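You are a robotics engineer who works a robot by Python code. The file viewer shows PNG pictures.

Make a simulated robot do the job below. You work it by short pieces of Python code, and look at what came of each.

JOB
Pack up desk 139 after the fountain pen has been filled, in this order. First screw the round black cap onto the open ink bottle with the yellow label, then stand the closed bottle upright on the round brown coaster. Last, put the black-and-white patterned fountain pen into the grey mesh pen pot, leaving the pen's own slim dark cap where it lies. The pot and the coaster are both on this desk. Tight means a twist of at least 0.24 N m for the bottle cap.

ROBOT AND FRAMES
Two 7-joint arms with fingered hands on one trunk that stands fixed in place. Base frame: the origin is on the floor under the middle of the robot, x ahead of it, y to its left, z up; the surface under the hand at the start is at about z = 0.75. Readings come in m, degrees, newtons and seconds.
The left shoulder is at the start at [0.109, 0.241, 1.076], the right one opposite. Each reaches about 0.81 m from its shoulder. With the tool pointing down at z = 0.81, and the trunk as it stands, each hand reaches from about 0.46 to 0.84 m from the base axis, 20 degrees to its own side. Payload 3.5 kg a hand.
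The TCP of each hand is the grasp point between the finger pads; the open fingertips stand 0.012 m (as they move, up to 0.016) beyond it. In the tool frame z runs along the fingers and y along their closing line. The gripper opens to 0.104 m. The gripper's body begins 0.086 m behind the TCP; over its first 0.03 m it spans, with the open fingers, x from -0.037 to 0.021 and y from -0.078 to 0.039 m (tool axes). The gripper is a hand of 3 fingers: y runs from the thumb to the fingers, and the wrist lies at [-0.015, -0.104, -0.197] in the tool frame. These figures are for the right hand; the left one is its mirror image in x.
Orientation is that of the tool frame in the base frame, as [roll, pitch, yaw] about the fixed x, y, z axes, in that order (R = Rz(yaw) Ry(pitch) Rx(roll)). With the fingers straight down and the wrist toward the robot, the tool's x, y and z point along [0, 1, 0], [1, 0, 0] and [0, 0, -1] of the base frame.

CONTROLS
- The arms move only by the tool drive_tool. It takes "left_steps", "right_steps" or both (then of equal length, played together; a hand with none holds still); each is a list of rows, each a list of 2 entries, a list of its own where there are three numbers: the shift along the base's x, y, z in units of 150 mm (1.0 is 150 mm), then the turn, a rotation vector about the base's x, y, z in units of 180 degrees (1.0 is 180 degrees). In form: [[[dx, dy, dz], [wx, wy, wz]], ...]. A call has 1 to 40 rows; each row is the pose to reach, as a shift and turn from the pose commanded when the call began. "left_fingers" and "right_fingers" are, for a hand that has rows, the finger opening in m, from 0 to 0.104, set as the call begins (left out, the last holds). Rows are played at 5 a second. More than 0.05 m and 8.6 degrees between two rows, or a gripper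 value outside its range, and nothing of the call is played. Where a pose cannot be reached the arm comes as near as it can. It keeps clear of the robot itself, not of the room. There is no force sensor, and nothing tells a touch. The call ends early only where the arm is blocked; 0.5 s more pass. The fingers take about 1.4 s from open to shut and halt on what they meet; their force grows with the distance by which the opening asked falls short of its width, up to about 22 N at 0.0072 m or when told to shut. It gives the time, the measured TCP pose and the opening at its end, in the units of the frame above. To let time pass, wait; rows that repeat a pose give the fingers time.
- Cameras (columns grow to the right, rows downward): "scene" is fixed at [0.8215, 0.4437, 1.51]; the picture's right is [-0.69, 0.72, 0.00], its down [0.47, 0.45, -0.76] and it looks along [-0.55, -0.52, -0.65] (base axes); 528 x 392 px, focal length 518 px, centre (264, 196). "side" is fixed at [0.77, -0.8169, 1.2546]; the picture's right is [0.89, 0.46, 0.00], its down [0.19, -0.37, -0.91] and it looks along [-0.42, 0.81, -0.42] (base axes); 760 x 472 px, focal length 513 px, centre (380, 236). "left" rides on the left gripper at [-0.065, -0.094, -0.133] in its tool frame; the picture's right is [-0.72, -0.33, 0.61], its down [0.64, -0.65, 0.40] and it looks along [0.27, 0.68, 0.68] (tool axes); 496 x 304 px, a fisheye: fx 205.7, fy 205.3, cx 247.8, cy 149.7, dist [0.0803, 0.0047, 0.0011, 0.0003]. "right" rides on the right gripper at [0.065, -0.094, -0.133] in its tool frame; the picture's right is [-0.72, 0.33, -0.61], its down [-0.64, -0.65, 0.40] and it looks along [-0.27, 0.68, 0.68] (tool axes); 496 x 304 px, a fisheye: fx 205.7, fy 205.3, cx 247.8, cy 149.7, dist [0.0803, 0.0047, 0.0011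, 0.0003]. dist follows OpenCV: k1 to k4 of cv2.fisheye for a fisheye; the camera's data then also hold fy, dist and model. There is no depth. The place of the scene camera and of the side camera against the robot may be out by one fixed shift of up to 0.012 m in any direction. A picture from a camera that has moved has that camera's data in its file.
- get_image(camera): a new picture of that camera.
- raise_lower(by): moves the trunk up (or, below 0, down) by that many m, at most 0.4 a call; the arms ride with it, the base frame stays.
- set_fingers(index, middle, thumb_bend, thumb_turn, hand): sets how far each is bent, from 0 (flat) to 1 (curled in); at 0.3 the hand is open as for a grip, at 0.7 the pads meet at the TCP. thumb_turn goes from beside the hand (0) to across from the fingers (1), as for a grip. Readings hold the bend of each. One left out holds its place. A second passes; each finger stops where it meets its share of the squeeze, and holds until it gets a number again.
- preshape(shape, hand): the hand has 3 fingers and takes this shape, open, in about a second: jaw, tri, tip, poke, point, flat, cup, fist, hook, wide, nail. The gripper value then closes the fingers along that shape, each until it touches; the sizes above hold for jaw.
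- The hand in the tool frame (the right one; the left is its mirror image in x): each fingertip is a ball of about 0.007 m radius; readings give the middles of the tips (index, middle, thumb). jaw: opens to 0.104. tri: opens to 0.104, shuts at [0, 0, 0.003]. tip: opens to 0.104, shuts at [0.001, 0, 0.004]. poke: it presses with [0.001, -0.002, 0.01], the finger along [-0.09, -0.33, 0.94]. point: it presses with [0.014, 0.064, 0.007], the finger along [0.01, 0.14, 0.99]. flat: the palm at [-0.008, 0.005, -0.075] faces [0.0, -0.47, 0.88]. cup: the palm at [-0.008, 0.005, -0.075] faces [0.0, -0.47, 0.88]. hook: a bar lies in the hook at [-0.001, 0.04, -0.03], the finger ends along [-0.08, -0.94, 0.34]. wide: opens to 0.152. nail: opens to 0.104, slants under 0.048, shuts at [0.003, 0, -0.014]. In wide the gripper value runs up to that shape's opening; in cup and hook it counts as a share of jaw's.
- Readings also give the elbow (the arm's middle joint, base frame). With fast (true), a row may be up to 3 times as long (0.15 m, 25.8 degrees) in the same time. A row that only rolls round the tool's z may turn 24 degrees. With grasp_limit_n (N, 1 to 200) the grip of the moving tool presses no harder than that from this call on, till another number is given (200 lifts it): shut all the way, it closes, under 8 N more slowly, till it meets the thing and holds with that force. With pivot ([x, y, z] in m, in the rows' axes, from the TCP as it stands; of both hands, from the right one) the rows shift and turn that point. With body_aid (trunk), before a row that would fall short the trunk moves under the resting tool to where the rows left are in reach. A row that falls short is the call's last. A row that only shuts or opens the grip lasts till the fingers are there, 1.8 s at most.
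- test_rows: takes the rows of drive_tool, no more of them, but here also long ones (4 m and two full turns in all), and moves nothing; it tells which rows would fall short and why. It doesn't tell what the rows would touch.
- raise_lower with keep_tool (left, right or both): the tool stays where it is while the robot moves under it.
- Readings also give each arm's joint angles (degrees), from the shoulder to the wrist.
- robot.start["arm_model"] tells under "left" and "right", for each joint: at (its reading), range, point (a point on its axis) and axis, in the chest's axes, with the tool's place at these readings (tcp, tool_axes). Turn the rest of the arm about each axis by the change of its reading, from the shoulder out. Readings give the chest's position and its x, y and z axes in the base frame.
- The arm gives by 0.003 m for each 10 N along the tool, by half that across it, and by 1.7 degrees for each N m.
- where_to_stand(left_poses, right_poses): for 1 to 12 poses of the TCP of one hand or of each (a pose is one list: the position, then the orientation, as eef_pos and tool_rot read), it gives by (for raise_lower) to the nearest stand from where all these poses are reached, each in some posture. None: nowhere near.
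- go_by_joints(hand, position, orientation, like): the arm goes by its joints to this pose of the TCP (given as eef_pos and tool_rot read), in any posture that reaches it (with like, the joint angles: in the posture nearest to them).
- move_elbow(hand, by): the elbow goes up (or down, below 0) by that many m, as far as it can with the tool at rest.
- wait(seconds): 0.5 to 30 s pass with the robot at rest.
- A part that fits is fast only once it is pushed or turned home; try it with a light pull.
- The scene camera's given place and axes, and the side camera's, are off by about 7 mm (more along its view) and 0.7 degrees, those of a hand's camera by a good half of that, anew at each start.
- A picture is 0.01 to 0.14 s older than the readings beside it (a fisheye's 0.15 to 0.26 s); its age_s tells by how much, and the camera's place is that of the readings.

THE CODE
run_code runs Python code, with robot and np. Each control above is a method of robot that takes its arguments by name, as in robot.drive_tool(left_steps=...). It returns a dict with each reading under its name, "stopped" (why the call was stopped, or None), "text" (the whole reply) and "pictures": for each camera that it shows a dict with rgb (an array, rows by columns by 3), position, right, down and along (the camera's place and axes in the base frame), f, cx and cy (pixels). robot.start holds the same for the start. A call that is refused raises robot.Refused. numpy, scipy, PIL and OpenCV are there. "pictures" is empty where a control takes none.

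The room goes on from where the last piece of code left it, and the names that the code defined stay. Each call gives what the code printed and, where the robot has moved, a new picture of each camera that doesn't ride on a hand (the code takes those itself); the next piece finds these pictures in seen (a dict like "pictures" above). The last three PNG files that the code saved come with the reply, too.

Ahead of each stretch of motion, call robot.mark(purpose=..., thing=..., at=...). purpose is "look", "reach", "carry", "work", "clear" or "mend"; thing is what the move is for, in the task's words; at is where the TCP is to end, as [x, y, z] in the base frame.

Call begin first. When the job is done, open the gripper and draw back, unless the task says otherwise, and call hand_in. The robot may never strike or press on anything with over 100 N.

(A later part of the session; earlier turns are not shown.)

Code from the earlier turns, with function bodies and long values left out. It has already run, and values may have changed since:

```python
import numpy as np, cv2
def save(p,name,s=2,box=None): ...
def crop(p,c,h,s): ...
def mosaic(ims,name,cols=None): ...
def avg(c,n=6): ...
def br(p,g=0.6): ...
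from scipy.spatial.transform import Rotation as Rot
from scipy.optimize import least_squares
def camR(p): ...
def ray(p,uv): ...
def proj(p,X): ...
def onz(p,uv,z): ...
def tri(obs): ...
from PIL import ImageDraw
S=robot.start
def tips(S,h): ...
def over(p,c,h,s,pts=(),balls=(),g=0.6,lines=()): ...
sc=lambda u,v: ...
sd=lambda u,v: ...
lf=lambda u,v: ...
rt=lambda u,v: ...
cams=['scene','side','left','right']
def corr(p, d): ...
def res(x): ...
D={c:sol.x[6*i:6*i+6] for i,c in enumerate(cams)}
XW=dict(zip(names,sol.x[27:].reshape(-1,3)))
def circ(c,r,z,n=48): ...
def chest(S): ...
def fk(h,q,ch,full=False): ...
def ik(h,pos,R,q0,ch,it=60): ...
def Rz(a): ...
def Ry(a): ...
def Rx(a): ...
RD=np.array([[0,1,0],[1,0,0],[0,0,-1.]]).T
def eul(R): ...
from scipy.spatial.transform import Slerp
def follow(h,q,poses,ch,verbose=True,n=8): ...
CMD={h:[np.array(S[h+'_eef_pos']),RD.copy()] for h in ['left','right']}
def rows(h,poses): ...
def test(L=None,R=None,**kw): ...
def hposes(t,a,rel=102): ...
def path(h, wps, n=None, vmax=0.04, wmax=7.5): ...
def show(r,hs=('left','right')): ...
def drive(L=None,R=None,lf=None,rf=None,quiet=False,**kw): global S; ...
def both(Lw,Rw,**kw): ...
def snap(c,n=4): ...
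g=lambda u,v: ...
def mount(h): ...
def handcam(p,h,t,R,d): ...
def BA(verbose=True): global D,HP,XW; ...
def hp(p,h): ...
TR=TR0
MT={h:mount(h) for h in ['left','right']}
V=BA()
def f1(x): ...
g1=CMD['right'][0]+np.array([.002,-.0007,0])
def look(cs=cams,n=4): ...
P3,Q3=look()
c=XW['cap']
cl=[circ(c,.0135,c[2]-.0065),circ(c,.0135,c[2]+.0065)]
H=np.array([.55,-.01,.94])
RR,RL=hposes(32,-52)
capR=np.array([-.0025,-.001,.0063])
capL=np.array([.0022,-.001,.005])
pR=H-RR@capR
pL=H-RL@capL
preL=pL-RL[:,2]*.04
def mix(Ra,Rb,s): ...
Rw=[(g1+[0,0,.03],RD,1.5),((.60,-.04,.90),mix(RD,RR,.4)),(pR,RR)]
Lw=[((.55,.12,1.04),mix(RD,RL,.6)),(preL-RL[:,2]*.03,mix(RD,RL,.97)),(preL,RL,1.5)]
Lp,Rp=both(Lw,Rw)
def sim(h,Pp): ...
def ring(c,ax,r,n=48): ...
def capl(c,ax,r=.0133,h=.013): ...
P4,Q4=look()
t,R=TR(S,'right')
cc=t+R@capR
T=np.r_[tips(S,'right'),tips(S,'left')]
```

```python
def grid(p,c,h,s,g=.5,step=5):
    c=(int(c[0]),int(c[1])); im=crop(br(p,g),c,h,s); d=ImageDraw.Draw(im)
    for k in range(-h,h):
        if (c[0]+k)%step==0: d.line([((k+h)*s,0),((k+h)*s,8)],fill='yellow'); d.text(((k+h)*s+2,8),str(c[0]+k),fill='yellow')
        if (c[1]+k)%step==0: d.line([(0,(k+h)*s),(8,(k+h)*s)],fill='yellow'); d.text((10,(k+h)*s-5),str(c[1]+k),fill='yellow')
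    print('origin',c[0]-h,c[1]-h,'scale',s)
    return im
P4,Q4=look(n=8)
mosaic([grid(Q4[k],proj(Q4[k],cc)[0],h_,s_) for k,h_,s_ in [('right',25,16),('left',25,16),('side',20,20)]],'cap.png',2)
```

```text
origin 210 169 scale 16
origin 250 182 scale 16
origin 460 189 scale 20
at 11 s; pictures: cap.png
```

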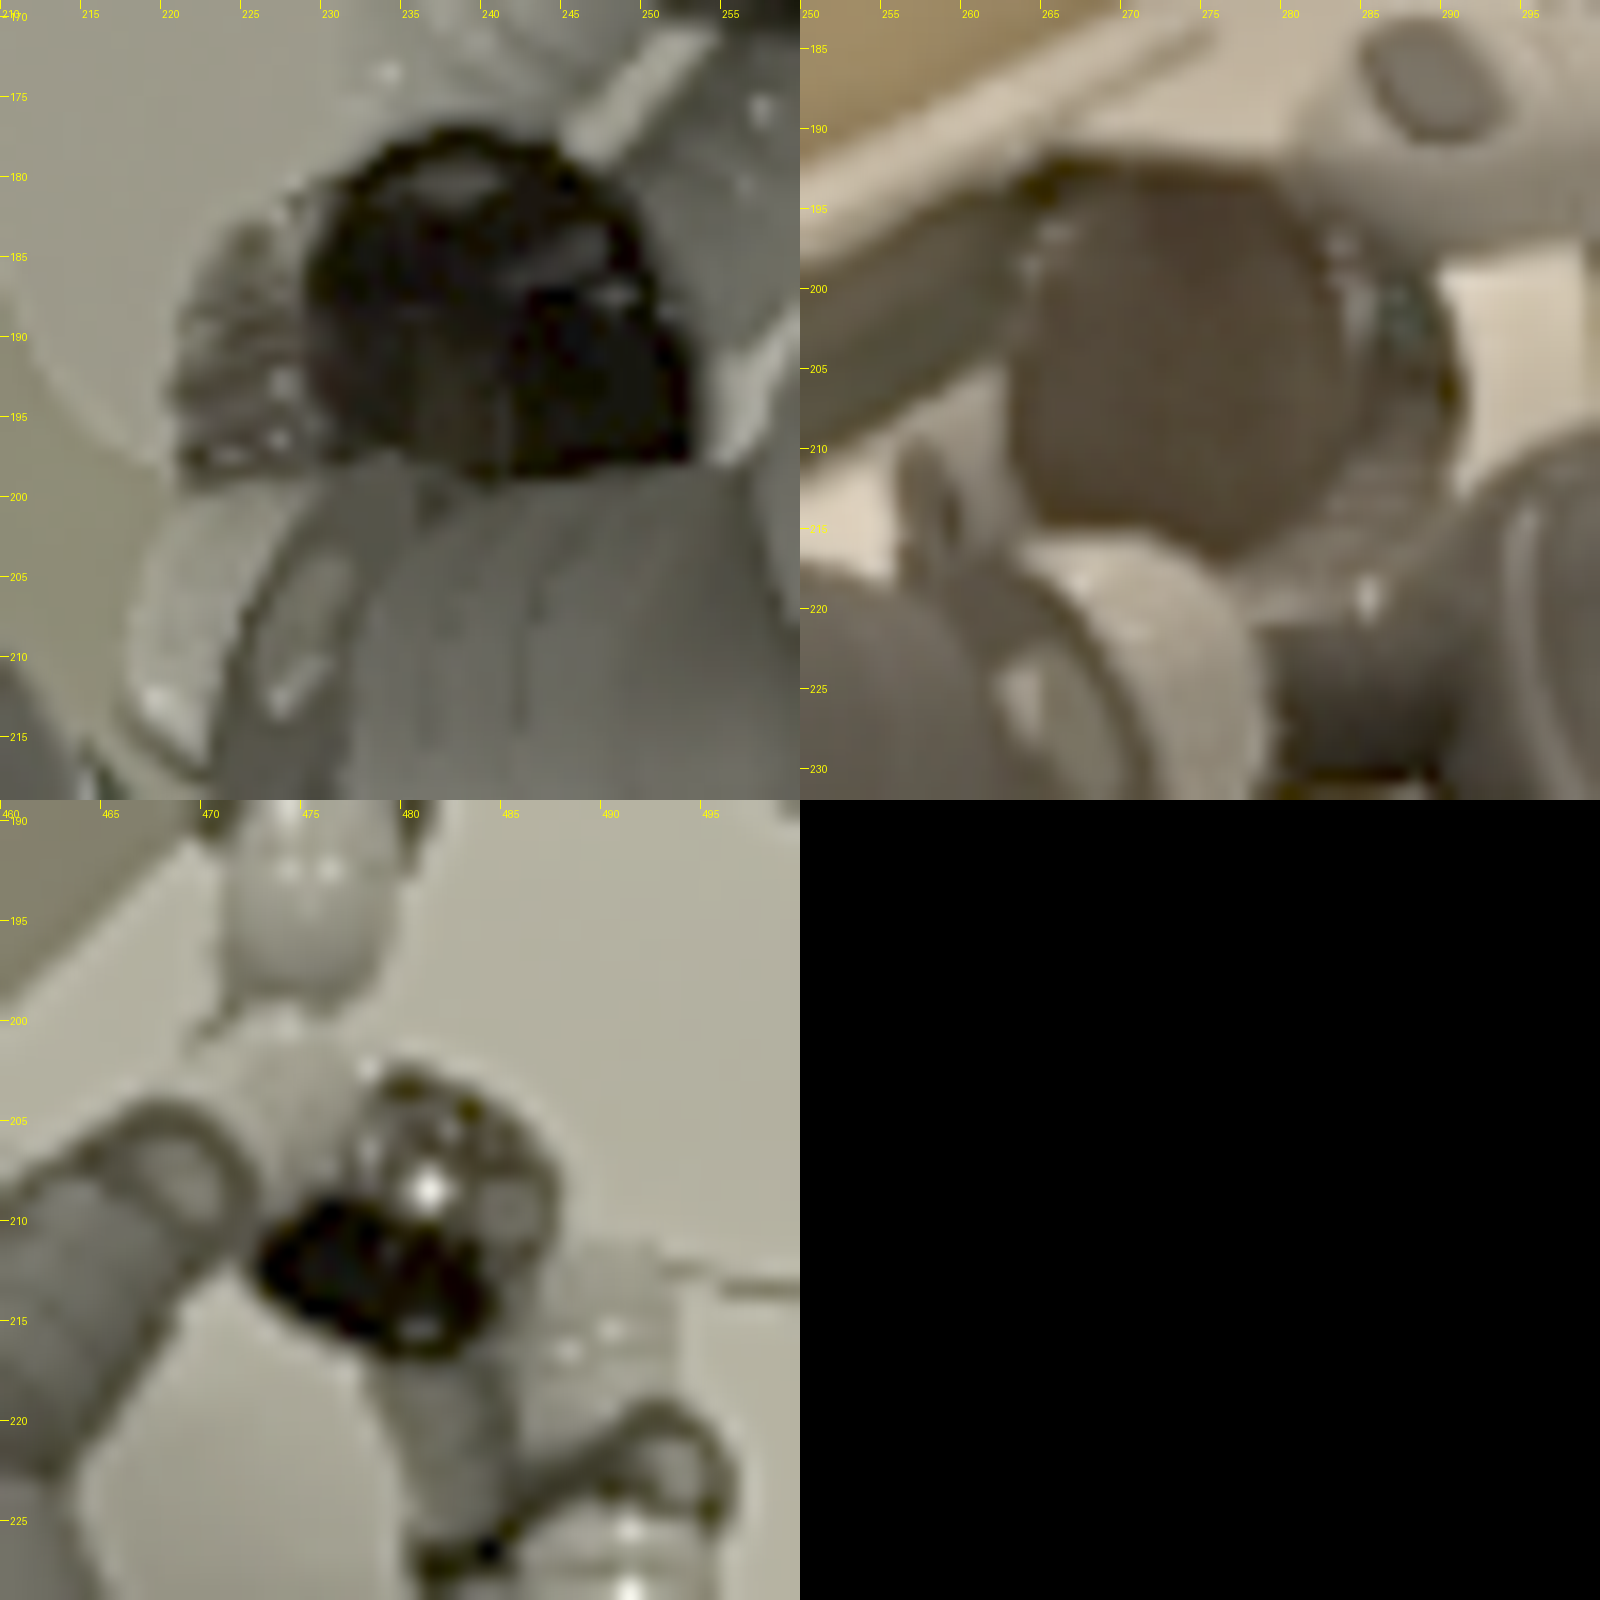

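```python
def d2curve(uv,cur):
    a=cur[:-1];b=cur[1:];ab=b-a
    t=np.clip(((uv-a)*ab).sum(1)/(ab*ab).sum(1),0,1); q=a+ab*t[:,None]; d=np.linalg.norm(q-uv,axis=1); i=d.argmin()
    return d[i]*np.sign(ab[i,0]*(uv-a[i])[1]-ab[i,1]*(uv-a[i])[0])
def fitcap(Qs,E,t,R,c0,fix=None,off=.7):
    ks=list(E)
    def un(x):
        c=t+R@x[:3]; ax=R@np.array([x[3],x[4],1]); ax/=np.linalg.norm(ax); return c,ax
    def res(x):
        c,ax=un(x); r=[]
        for i,k in enumerate(ks):
            o=x[7+2*i:9+2*i]; r+=list(o/off)
            for (s,dr),pts in E[k].items():
                cur=proj(Qs[k],ring(c+ax*s*x[6]/2,ax,x[5]+dr,90))+o
                r+=[d2curve(np.array(p),cur)/.4 for p in pts]
        r+=[(x[5]-(fix or (.0133,.013))[0])/(.0001 if fix else .0005),(x[6]-(fix or (.0133,.013))[1])/(.0001 if fix else .001)]
        return np.array(r)
    s=least_squares(res,np.r_[c0,0,0,.0133,.013,np.zeros(2*len(ks))],x_scale=np.r_[[.001]*3,.02,.02,.001,.001,np.ones(2*len(ks))])
    cov=np.linalg.inv(s.jac.T@s.jac); sd=np.sqrt(np.diag(cov))
    print('centre(tool)',s.x[:3],'tilt deg',np.degrees(s.x[3:5]),'+-',np.degrees(sd[3:5]),'r,h',s.x[5:7],'off',s.x[7:],'rms',np.sqrt(np.mean(s.fun**2)))
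    return (*un(s.x),s.x)
E={'right':{(-1,0):[(234,178),(238.5,176.8),(244,178),(248.5,181),(251,186),(253.5,192),(253.8,197),(227.7,188),(228,194)],(1,0):[(226,181.7),(223,184.5),(221,189),(220.3,193),(220.8,198.5)]},
'left':{(1,0):[(262.8,205),(263,210),(264,214)],(1,-.0007):[(281,194.5),(283.5,199),(284.7,204),(284.3,209),(282,213.5),(278,216.3),(265,199)],(-1,0):[(290,199),(291.5,204),(291.8,208),(291,212),(288,218),(284,220.5),(280,221)]},
'side':{(1,0):[(480,202.2),(484,203.5),(487,206),(488,209)],(-1,0):[(472.3,212),(474,214.3),(478,216.5),(482,217.2)]}}
cc,ax,x=fitcap(Q4,E,t,R,capR)
mosaic([over(Q4[k],proj(Q4[k],cc)[0],h_,s_,lines=capl(cc,ax,x[5],x[6])) for k,h_,s_ in [('right',25,10),('left',25,10),('side',20,12)]],'cap.png',3)
tl,Rl=TR(S,'left'); print('in left tool',Rl.T@(cc-tl),Rl.T@ax)
print('right tips in left tool',(tips(S,'right')-tl)@Rl)
for h in MT: print(h,hp(P4[h],h)[0]-TR(S,h)[0])
```

```text
centre(tool) [-0.0023 -0.0016  0.0045] tilt deg [2.7985 2.3884] +- [1.08   1.0754] r,h [0.0137 0.0118] off [ 0.5518 -0.5224  0.1157 -0.6003 -0.2558 -0.2696] rms 0.7840552429686878
in left tool [ 0.0042 -0.0017  0.0477] [ 0.0501  0.0421 -0.9979]
right tips in left tool [[ 0.0219  0.0029  0.0484]
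 [ 0.0185 -0.0142  0.0488]
 [-0.0141  0.0058  0.0498]]
left [ 0.0014 -0.0024  0.0007]
right [ 0.0002 -0.0014 -0.0023]
at 11 s; pictures: cap.png
```

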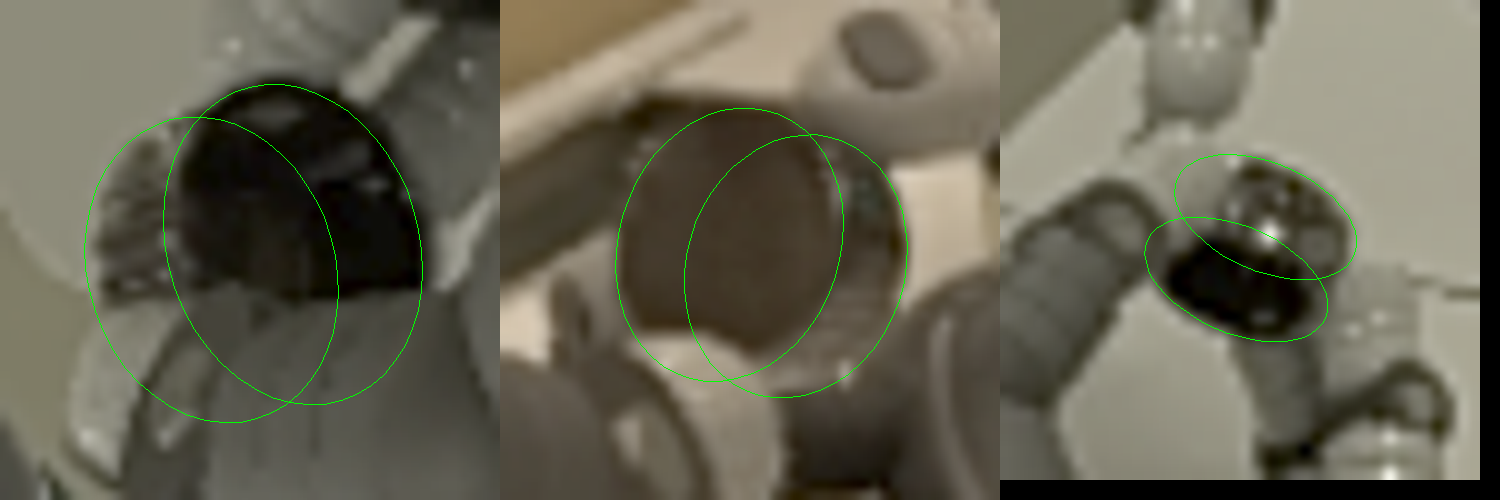

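```python
zt=np.array([-.03,-.025,1]); zt/=np.linalg.norm(zt)
RL2=RL@Rot.from_rotvec(np.cross([0,0,1],zt)).as_matrix()@Rz(-3.5)
cc_=(cc+(CMD['right'][0]+RR@np.array([-.0023,-.0016,.0047])))/2
capL=np.array([.0022,-.0013,.0052])
pL=cc_-RL2@capL; print(cc,cc_,pL)
Lp=path('left',[(pL,RL2)],vmax=.015); test(L=Lp)
robot.mark(purpose='reach',thing='round black cap',at=list(pL))
r=drive(L=Lp+[Lp[-1]],lf=.042)
P5,Q5=look(); S5=S
T=np.r_[tips(S,'right'),tips(S,'left')]
tl,Rl=TR(S,'left');print('right tips in left tool',(tips(S,'right')-tl)@Rl)
mosaic([over(Q5[k],proj(Q5[k],cc)[0],h_,s_,lines=capl(cc,ax),balls=[(t,.007) for t in T]) for k,h_,s_ in [('right',50,8),('left',50,8),('scene',40,10),('side',33,12)]],'cap.png',2)
```

```text
[ 0.5502 -0.0107  0.938 ] [ 0.55   -0.0112  0.9388] [ 0.5495 -0.0081  0.9437]
every row is in reach
left fingertips at the last pose, as now bent (base frame): [[0.567, -0.026, 0.964], [0.579, -0.02, 0.954], [0.526, 0.004, 0.922]]
t 12.0 stopped None chest [0.0902, -0.0006, 1.0797]
left pos [ 0.5488 -0.0079  0.9408] err [-0.7  0.2 -2.9] roterr [-0.    0.24 -0.15] w 0.0402 
   tips [[-0.0052, 0.0278, 0.0038], [0.0115, 0.0274, 0.0041], [0.0007, -0.0286, 0.0044]] q [52.4, 29.6, -37.4, 104.6, 90.5, -36.1, -0.4] elbow [0.294, 0.3734, 0.8775]
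right tips in left tool [[ 0.0192  0.0061  0.0039]
 [ 0.0169 -0.0111  0.005 ]
 [-0.0162  0.0054  0.006 ]]
at 12 s; pictures: scene, side, cap.png
```

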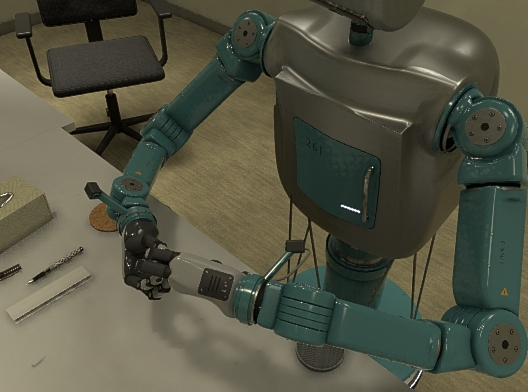

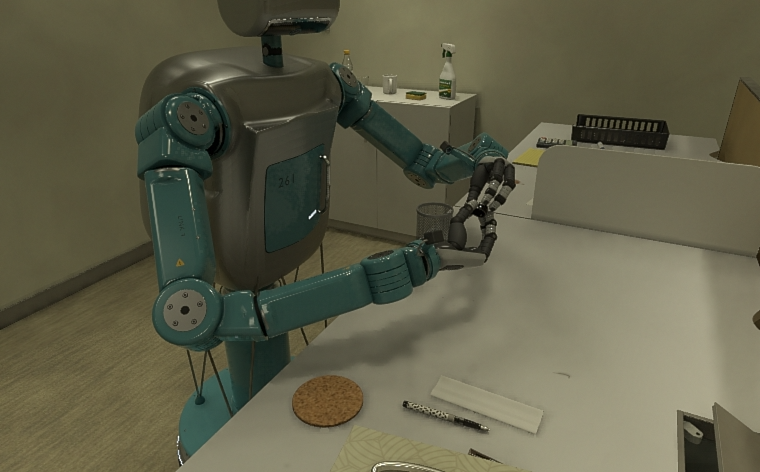

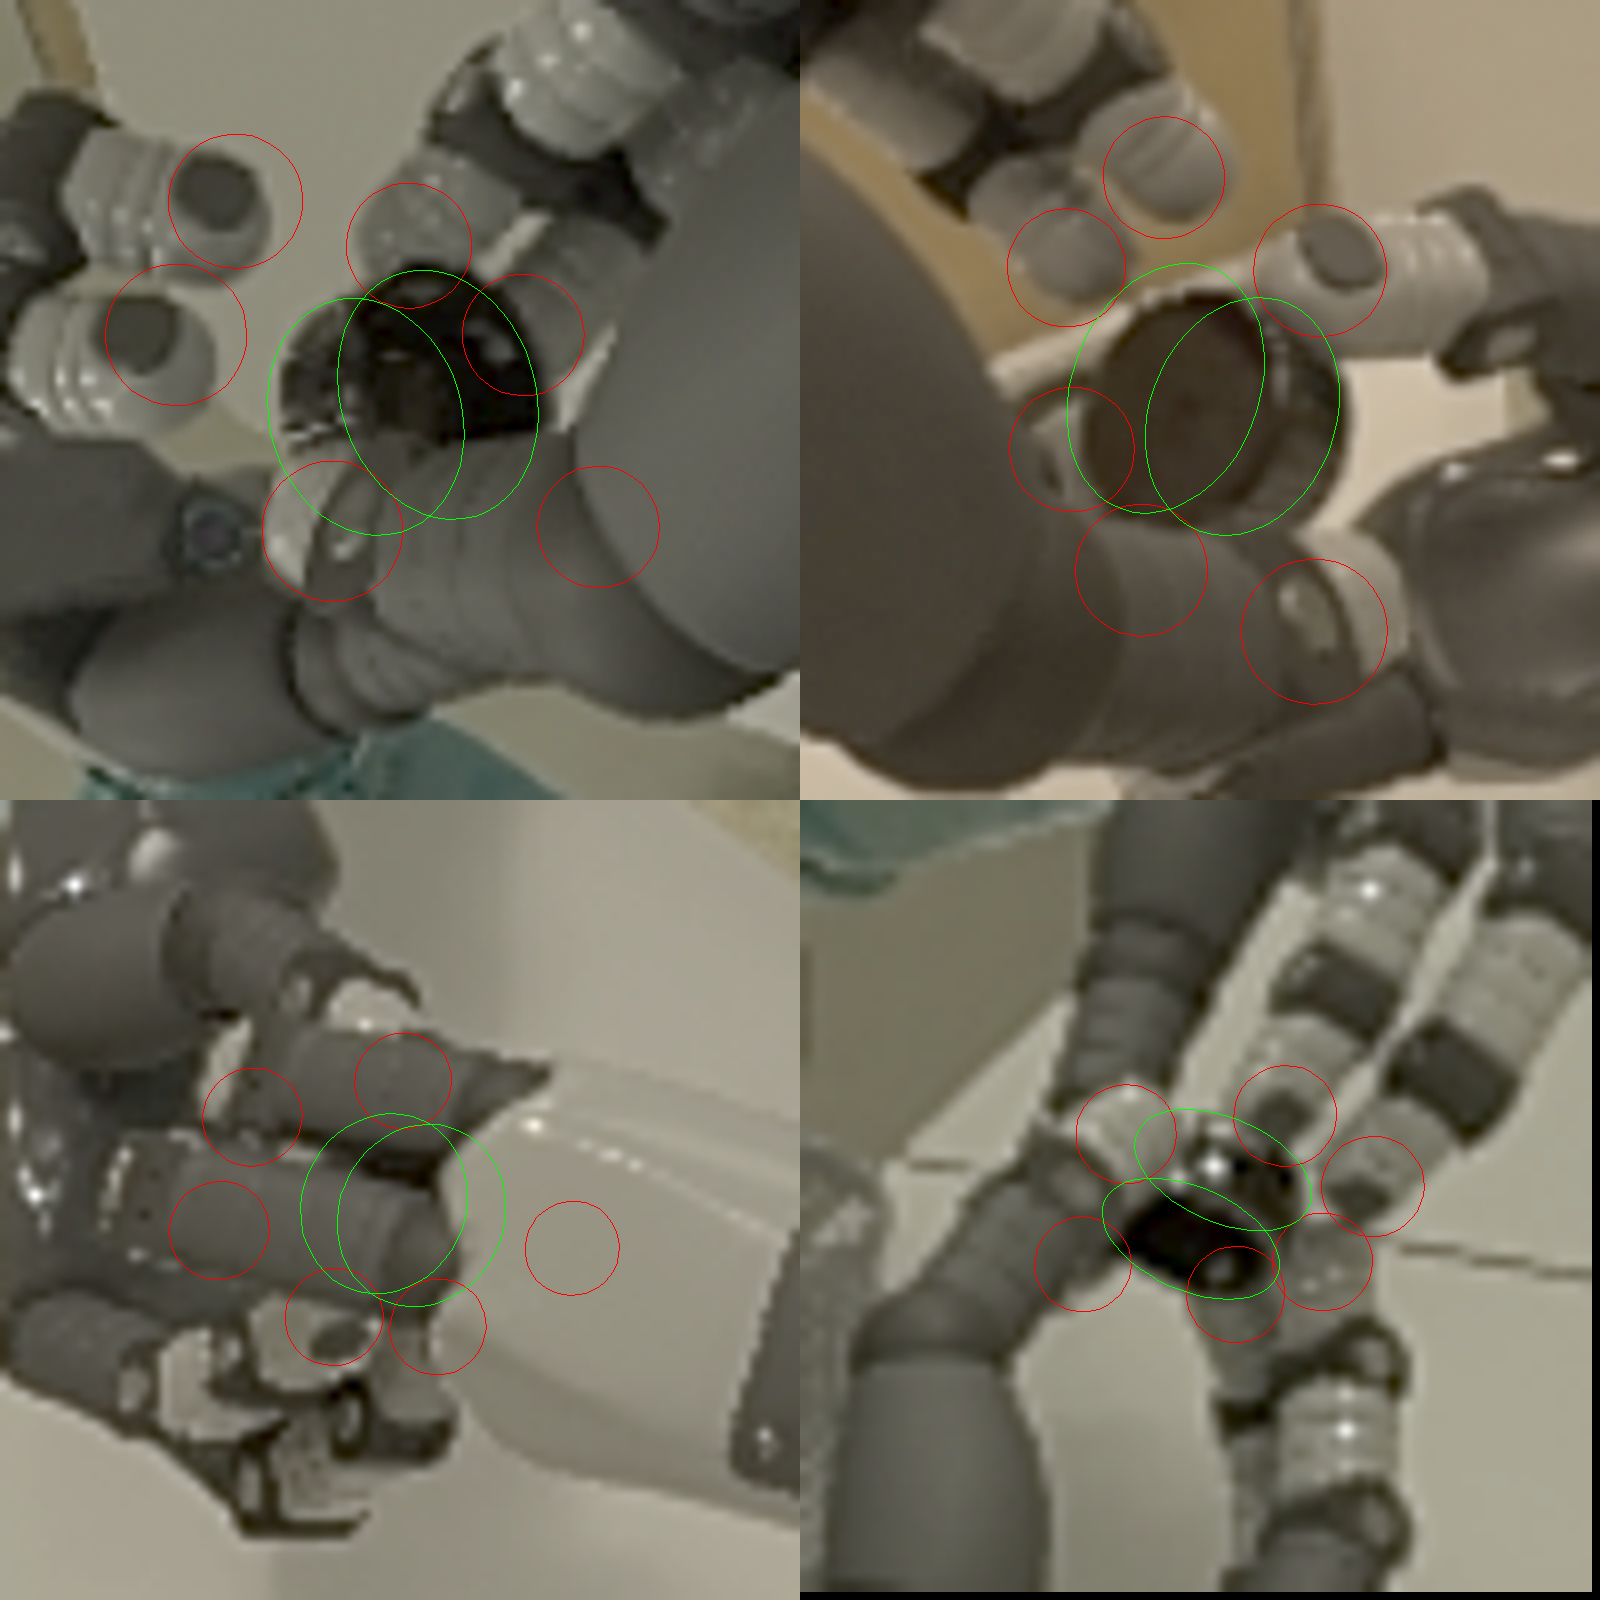

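```python
def ctips(h,S_=None): t,R=CMD[h]; return t+np.array((S_ or S)[h+'_fingertips'])@R.T
def cview(Pp): return {c:(handcam(Pp[c],c,*CMD[c],D[c]) if c in MT else corr(Pp[c],D[c])) for c in Pp}
Q5=cview(P5); T=np.r_[ctips('right'),ctips('left')]
for h in MT: print(h,'camderived-cmd',hp(P5[h],h)[0]-CMD[h][0],'fk-cmd',fk(h,S[h+'_joint angles'],chest(S))[0]-CMD[h][0])
axx=-RL2[:,2]
mosaic([over(Q5[k],proj(Q5[k],cc_)[0],h_,s_,lines=capl(cc_,axx,.0135,.012),balls=[(t,.007) for t in T]) for k,h_,s_ in [('right',50,8),('left',50,8),('side',33,12)]],'cap.png',2)
```

```text
left camderived-cmd [ 0.0004 -0.0021 -0.0014] fk-cmd [-0.0009 -0.0002 -0.0027]
right camderived-cmd [ 0.0006 -0.0004 -0.004 ] fk-cmd [ 0.0017 -0.0004 -0.0024]
at 12 s; pictures: cap.png
```

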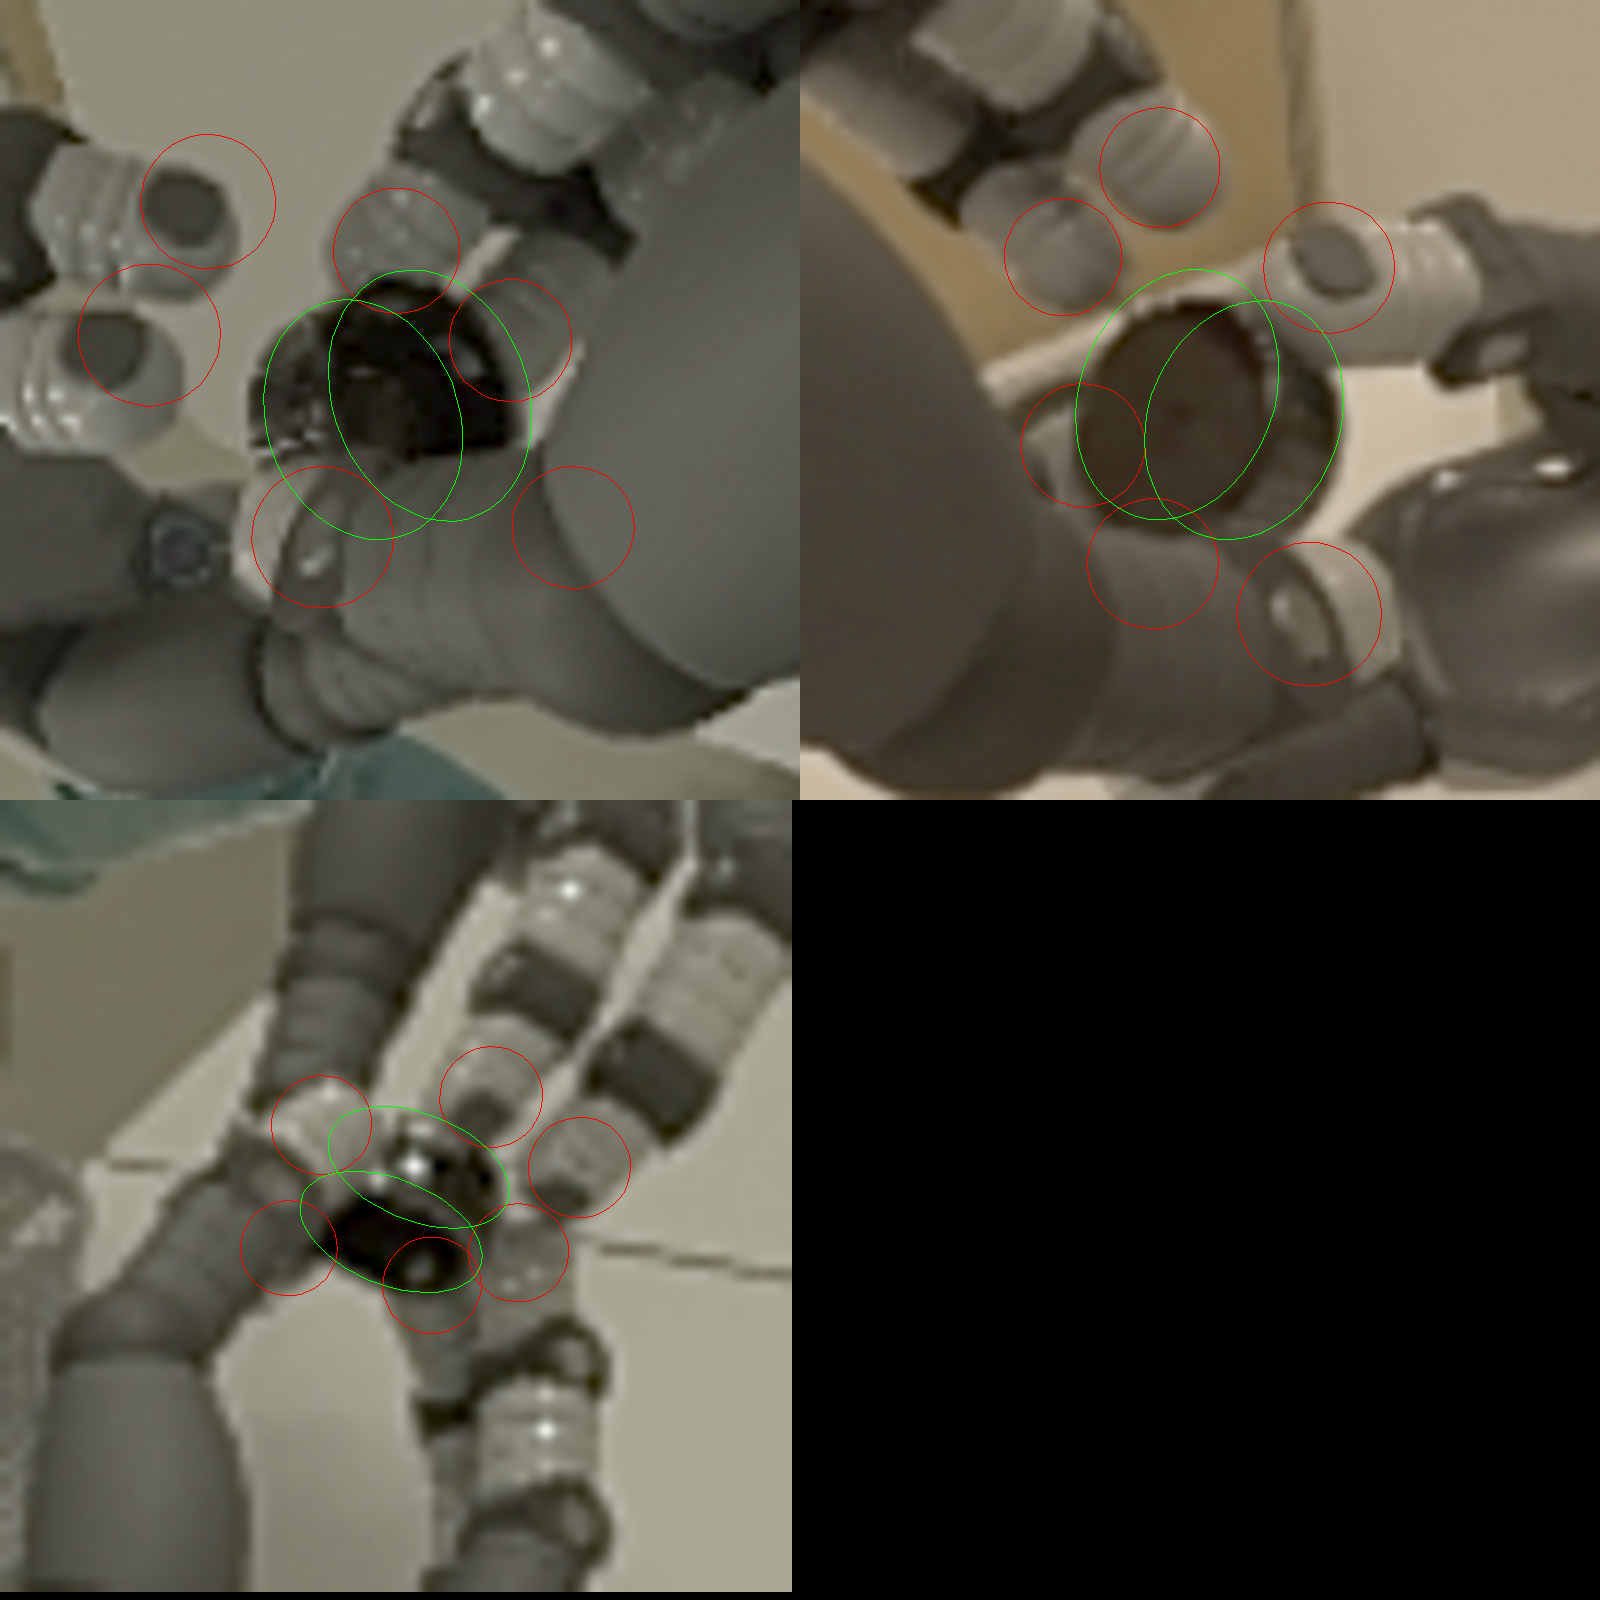

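```python
def solve_off(Qs,X,obs):
    f=lambda d: np.concatenate([(proj(Qs[k],X+d)[0]-proj(Qs[k],X)[0]-np.array(o))/s for k,(o,s) in obs.items()])
    s=least_squares(f,np.zeros(3),x_scale=.001); return s.x,s.fun
d,f=solve_off(Q5,cc_,{'right':((-2.1,2.5),.7),'left':((1.5,-2.7),.7),'side':((-.5,-.4),.6)})
print(d,RL2.T@d,f)
```

```text
[-0.0011 -0.0011  0.0022] [-0.0025  0.001  -0.0002] [ 0.4043 -0.6218  0.1269  0.0192 -0.3931 -1.1894]
at 12 s; pictures: none, as the robot has not moved
```

```python
pL2=pL+RL2@np.array([.002,-.0008,.0005])
robot.mark(purpose='reach',thing='round black cap',at=list(pL2))
r=drive(L=[(pL2,RL2)]*4,lf=0.0,grasp_limit_n=14)
show(S,['right'])
P6,Q6=look(); S6=S
T=np.r_[tips(S,'right'),tips(S,'left')]
mosaic([over(Q6[k],proj(Q6[k],cc)[0],h_,s_) for k,h_,s_ in [('right',40,10),('left',40,10),('side',33,12)]],'cap.png',2)
```

```text
t 13.3 stopped None chest [0.0902, -0.0006, 1.0797]
left pos [ 0.5487 -0.0065  0.9416] err [-1.7  1.  -0.1] roterr [-0.    0.24 -0.15] w 0.0199 
   tips [[-0.0058, 0.0158, 0.0034], [0.0107, 0.017, 0.0044], [0.0003, -0.0179, 0.003]] q [52.3, 29.5, -37.4, 104.4, 90.9, -36.1, -0.9] elbow [0.294, 0.3734, 0.8775]
t 13.3 stopped None chest [0.0902, -0.0006, 1.0797]
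right pos [ 0.5531 -0.0146  0.9357] err [ 0.5  1.1 -1.6] roterr [-0.18  0.05 -0.02] w 0.0189 
   tips [[0.0059, 0.0148, 0.0039], [-0.0122, 0.0158, 0.0031], [-0.0013, -0.0186, 0.0026]] q [44.1, 33.5, -41.7, 101.7, -65.2, 28.0, -99.0] elbow [0.2585, -0.3902, 0.8564]
at 13 s; pictures: scene, side, cap.png
```

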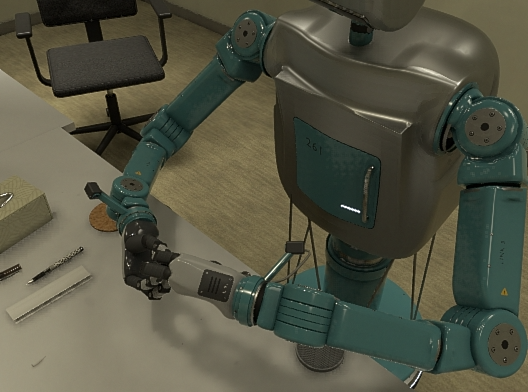

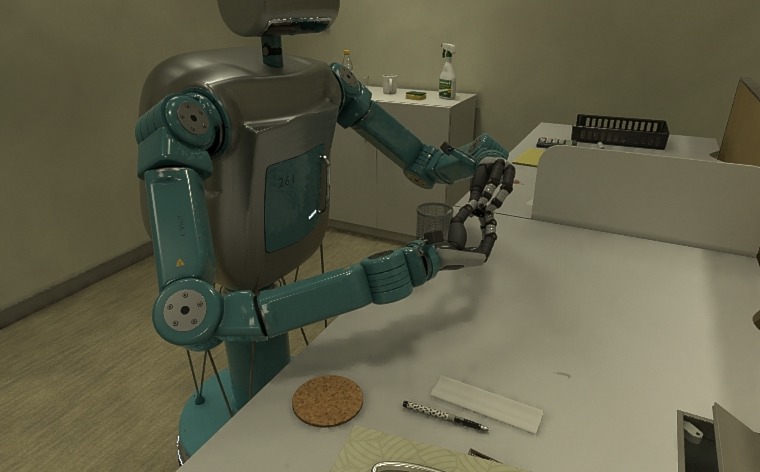

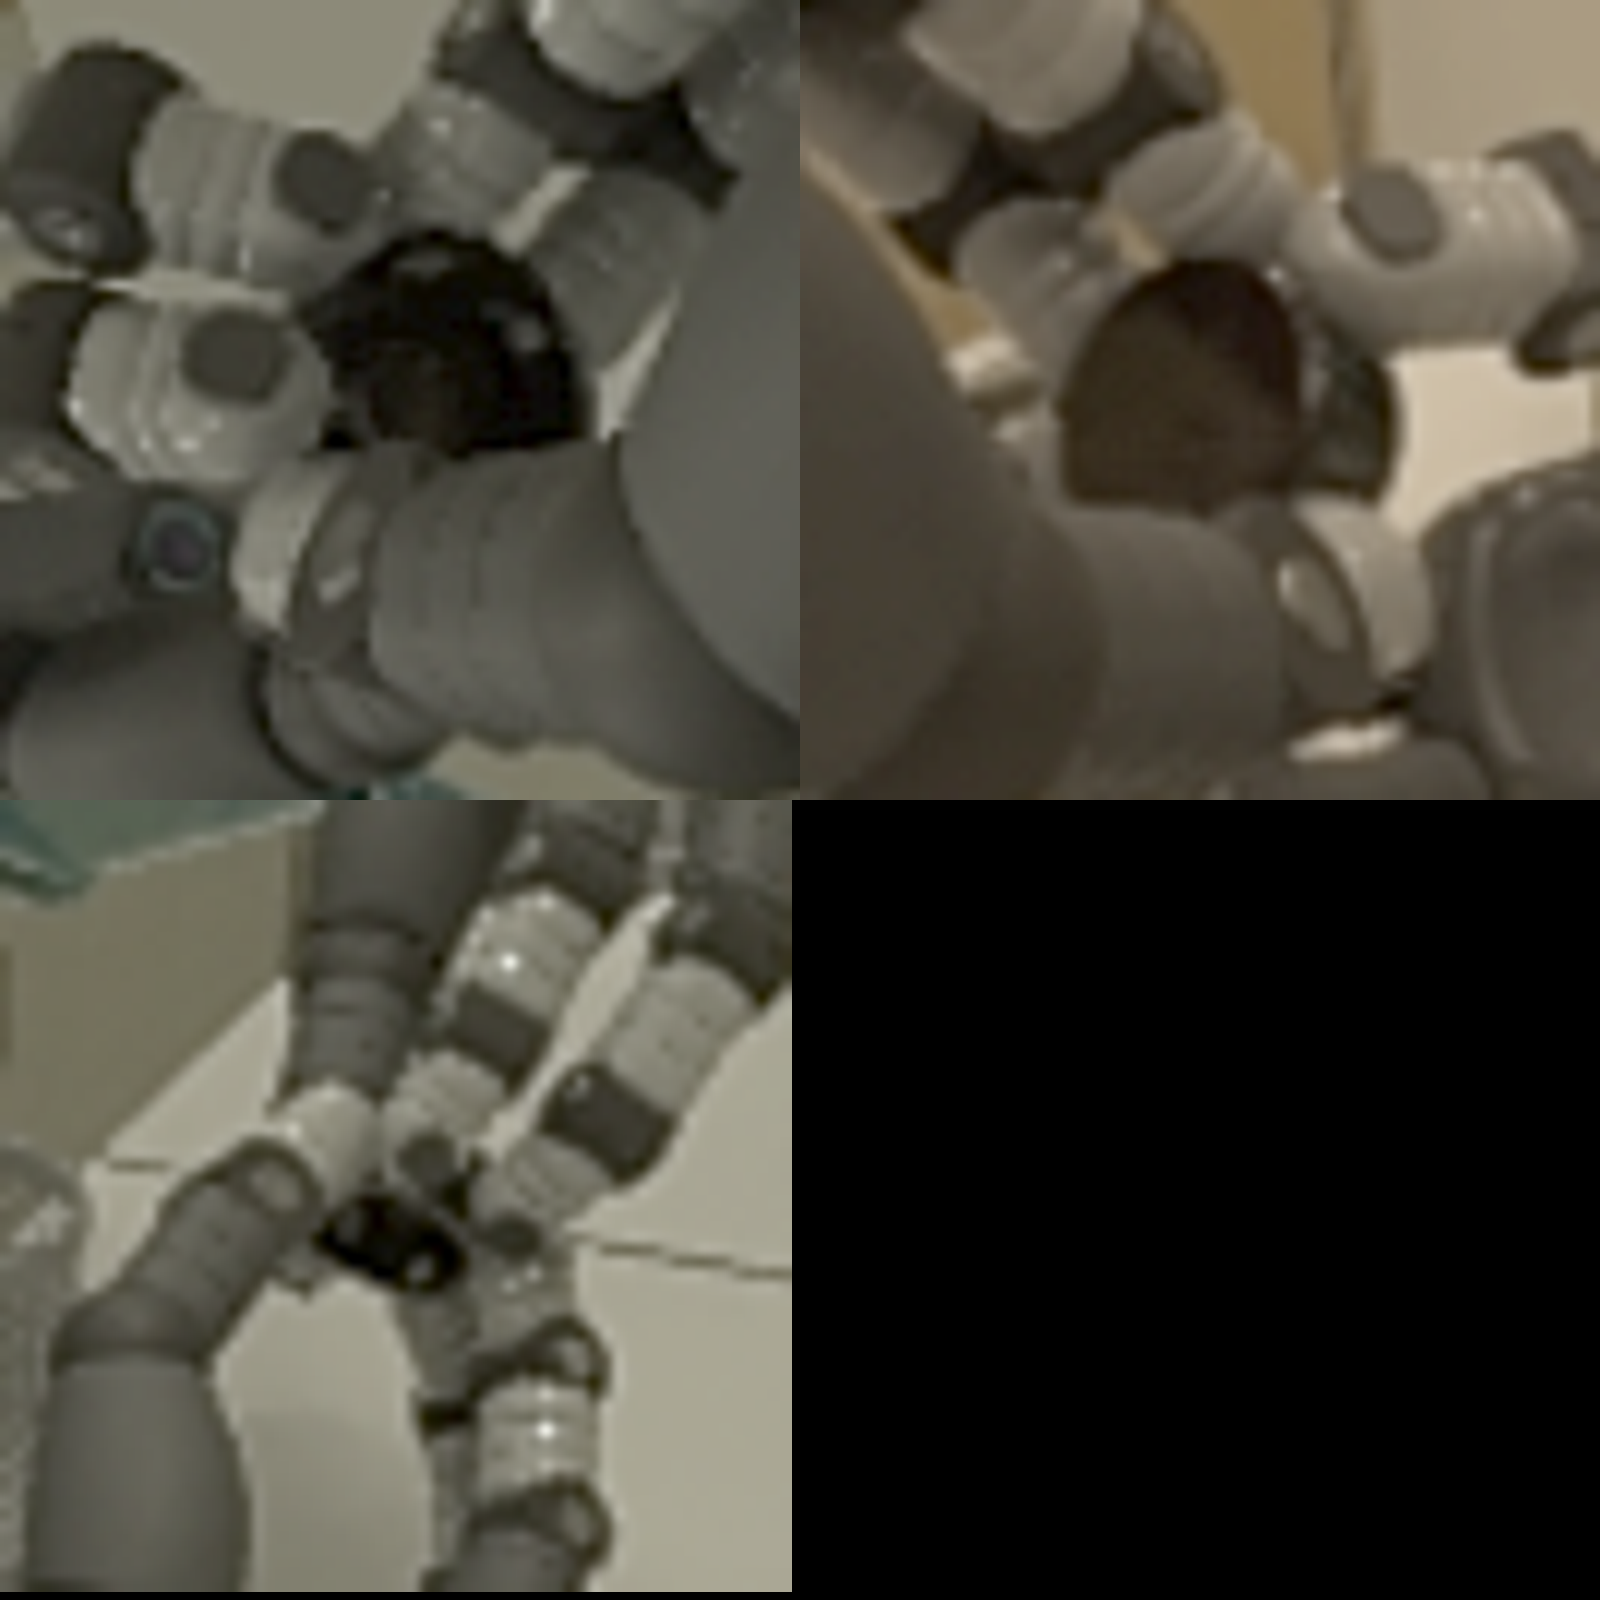

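```python
print('desk edge',onz(V[0,'scene'],(440/3,570/3),.75),onz(V[0,'scene'],(1200/3,1135/3),.75))
B=XW['mouth'][:2].copy(); ZT=.7495
RB=Rz(15)@Rx(68)@RD
botR=np.array([0,-.0005,.002])
gB=np.array([B[0],B[1],.774]); hz=RB[:,2]*[1,1,0]; hz/=np.linalg.norm(hz); gB=gB-hz*.001
preB=gB-hz*.05+[0,0,.015]
pR0=CMD['right'][0]
def plan(a0):
    R0=Rz(a0)@RD
    upL=np.array([B[0],B[1],.865])-R0@np.array([.0022,-.001,0])
    Rw=[(pR0-RR[:,2]*.045,RR,2),((.48,-.075,.86),mix(RR,RB,.55)),(preB,RB)]
    Lw=[(pL2+[0,0,.0005],RL2,2.5),((.47,.01,.925),mix(RL2,R0,.55)),(upL,R0)]
    return both(Lw,Rw),upL,R0
for a0,a1 in [(20,-170),(10,-175),(0,-180),(-10,-190)]:
    (Lp,Rp),upL,R0=plan(a0); print(a0,a1,len(Lp))
    Ls=Lp[1::2]+[Lp[-1]]; Rs=Rp[1::2]+[Rp[-1]]
    ex=[(np.array([*B,.815]),Rz(a)@RD) for a in np.linspace(a0,a1,6)]
    test(Ls+[Lp[-1]]+ex,Rs+[(gB,RB)]*7)
(Lp,Rp),upL,R0=plan(0)
with np.printoptions(precision=2,linewidth=200):
    print(sim('right',Rp)[::2]); print(sim('left',Lp)[::2])
```

```text
desk edge [ 0.3462 -0.3706  0.75  ] [0.3473 0.3019 0.75  ]
20 -170 17
every row is in reach
left fingertips at the last pose, as now bent (base frame): [[0.392, 0.014, 0.811], [0.394, -0.003, 0.811], [0.426, 0.014, 0.812]]
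right fingertips at the last pose, as now bent (base frame): [[0.423, 0.019, 0.777], [0.426, 0.012, 0.761], [0.391, 0.007, 0.771]]
10 -175 16
every row is in reach
left fingertips at the last pose, as now bent (base frame): [[0.392, 0.015, 0.811], [0.392, -0.002, 0.811], [0.426, 0.012, 0.812]]
right fingertips at the last pose, as now bent (base frame): [[0.423, 0.019, 0.777], [0.426, 0.012, 0.761], [0.391, 0.007, 0.771]]
0 -180 15
every row is in reach
left fingertips at the last pose, as now bent (base frame): [[0.392, 0.017, 0.811], [0.391, 0.0, 0.811], [0.426, 0.011, 0.812]]
right fingertips at the last pose, as now bent (base frame): [[0.423, 0.019, 0.777], [0.426, 0.012, 0.761], [0.391, 0.007, 0.771]]
-10 -190 14
every row is in reach
left fingertips at the last pose, as now bent (base frame): [[0.394, 0.019, 0.811], [0.39, 0.003, 0.811], [0.426, 0.008, 0.812]]
right fingertips at the last pose, as now bent (base frame): [[0.423, 0.019, 0.777], [0.426, 0.012, 0.761], [0.391, 0.007, 0.771]]
[[  43.     34.    -40.    102.    -65.     29.   -100.      0.55   -0.02    0.93    0.48   -0.23    0.89    0.25   -0.39    0.86    0.55   -0.2     0.96]
 [  38.     34.    -34.     99.    -61.     36.   -106.      0.55   -0.05    0.92    0.48   -0.26    0.87    0.23   -0.4     0.85    0.55   -0.22    0.94]
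 [  35.     34.    -29.     99.    -64.     41.   -116.      0.54   -0.06    0.9     0.48   -0.28    0.87    0.23   -0.4     0.84    0.53   -0.23    0.95]
 [  31.     36.    -26.    103.    -70.     44.   -125.      0.51   -0.07    0.88    0.46   -0.29    0.87    0.2    -0.41    0.84    0.5    -0.23    0.95]
 [  25.     37.    -23.    109.    -76.     45.   -133.      0.48   -0.07    0.86    0.43   -0.29    0.87    0.18   -0.41    0.84    0.45   -0.23    0.95]
 [  21.     37.    -22.    113.    -84.     44.   -142.      0.46   -0.07    0.84    0.41   -0.29    0.87    0.16   -0.42    0.83    0.42   -0.21    0.94]
 [  19.     39.    -27.    117.    -94.     39.   -148.      0.43   -0.05    0.81    0.38   -0.26    0.86    0.15   -0.42    0.83    0.38   -0.18    0.91]
 [  21.     42.    -35.    119.   -100.     31.   -148.      0.42   -0.04    0.79    0.37   -0.25    0.85    0.16   -0.43    0.84    0.36   -0.16    0.9 ]]
[[  52.     29.    -37.    104.     90.    -37.     -1.      0.55   -0.01    0.94    0.5     0.21    0.97    0.29    0.37    0.87    0.44    0.12    0.99]
 [  52.     29.    -36.    104.     90.    -37.     -1.      0.55   -0.01    0.94    0.5     0.21    0.97    0.29    0.37    0.87    0.44    0.12    0.99]
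 [  55.     33.    -40.    113.     69.    -40.     24.      0.54   -0.      0.94    0.47    0.2     1.      0.3     0.39    0.89    0.42    0.11    1.01]
 [  57.     34.    -42.    126.     48.    -58.     49.      0.51    0.      0.94    0.42    0.18    1.04    0.3     0.39    0.9     0.39    0.08    1.04]
 [  64.     31.    -49.    135.     38.    -80.     65.      0.47    0.01    0.93    0.37    0.15    1.07    0.33    0.38    0.92    0.35    0.05    1.05]
 [  77.     26.    -63.    137.     37.    -98.     81.      0.45    0.01    0.91    0.34    0.1     1.08    0.37    0.35    0.96    0.33    0.01    1.04]
 [  94.     19.    -82.    135.     46.   -107.    102.      0.42    0.01    0.88    0.31    0.05    1.07    0.4     0.31    1.02    0.32   -0.04    1.02]
 [ 108.     13.    -95.    131.     57.   -102.    116.      0.41    0.01    0.86    0.31    0.02    1.06    0.41    0.28    1.09    0.31   -0.06    1.  ]]
at 13 s; pictures: scene, side
```

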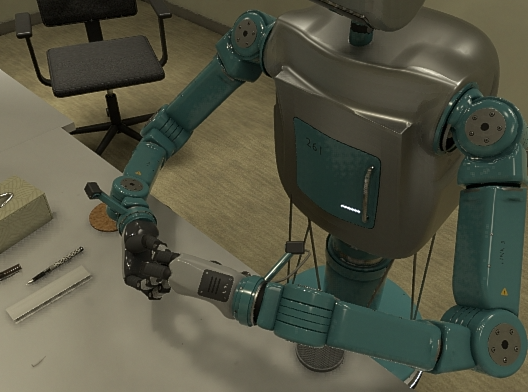

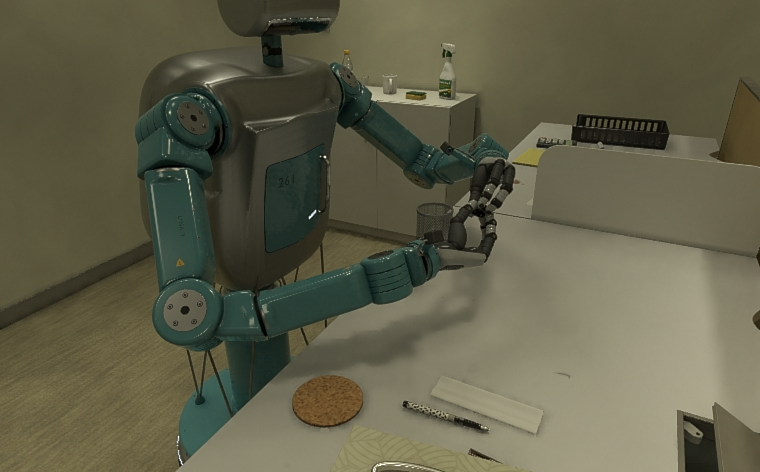

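```python
(Lp,Rp),upL,R0=plan(-5)
Lp=[tuple(CMD['left'])]+Lp+[Lp[-1]]*2; Rp=[tuple(CMD['right'])]+Rp+[Rp[-1]]*2
robot.mark(purpose='carry',thing='round black cap',at=list(upL))
r=drive(L=Lp,R=Rp,rf=.075)
P7,Q7=look(); S7=S
T=np.r_[tips(S,'right'),tips(S,'left')]
t,R=TR(S,'left'); cc=t+R@capL
def botl(B,z0=ZT,top=.8145): return [circ(B,.0205,z0+.002),circ(B,.0205,z0+.031),circ(B,.011,top),circ(B,.0125,top-.0135)]
mosaic([over(Q7[k],proj(Q7[k],[*B,.815])[0],h_,s_,lines=capl(cc,R[:,2])+botl(B),balls=[(t,.007) for t in T]) for k,h_,s_ in [('right',100,4),('left',66,6),('scene',57,7),('side',50,8)]],'cap.png',2)
```

```text
t 18.0 stopped None chest [0.0901, -0.0005, 1.0798]
left pos [0.4082 0.0083 0.8626] err [-1.4  0.6 -2.4] roterr [-0.02 -0.2   0.2 ] w 0.0185 
   tips [[-0.0072, 0.0147, 0.0047], [0.0105, 0.016, 0.0048], [0.0003, -0.0179, 0.003]] q [85.9, 14.0, -79.0, 132.4, 41.7, -115.5, 96.0] elbow [0.3936, 0.2841, 0.9857]
right pos [ 0.4229 -0.0399  0.7871] err [ 0.9 -0.6 -1.9] roterr [ 0.15 -0.15 -0.16] w 0.0761 
   tips [[0.0056, 0.0442, 0.0039], [-0.0113, 0.0443, 0.0034], [-0.0008, -0.0464, 0.003]] q [22.4, 43.9, -37.8, 118.7, -99.5, 28.7, -147.7] elbow [0.163, -0.4364, 0.8523]
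at 18 s; pictures: scene, side, cap.png
```

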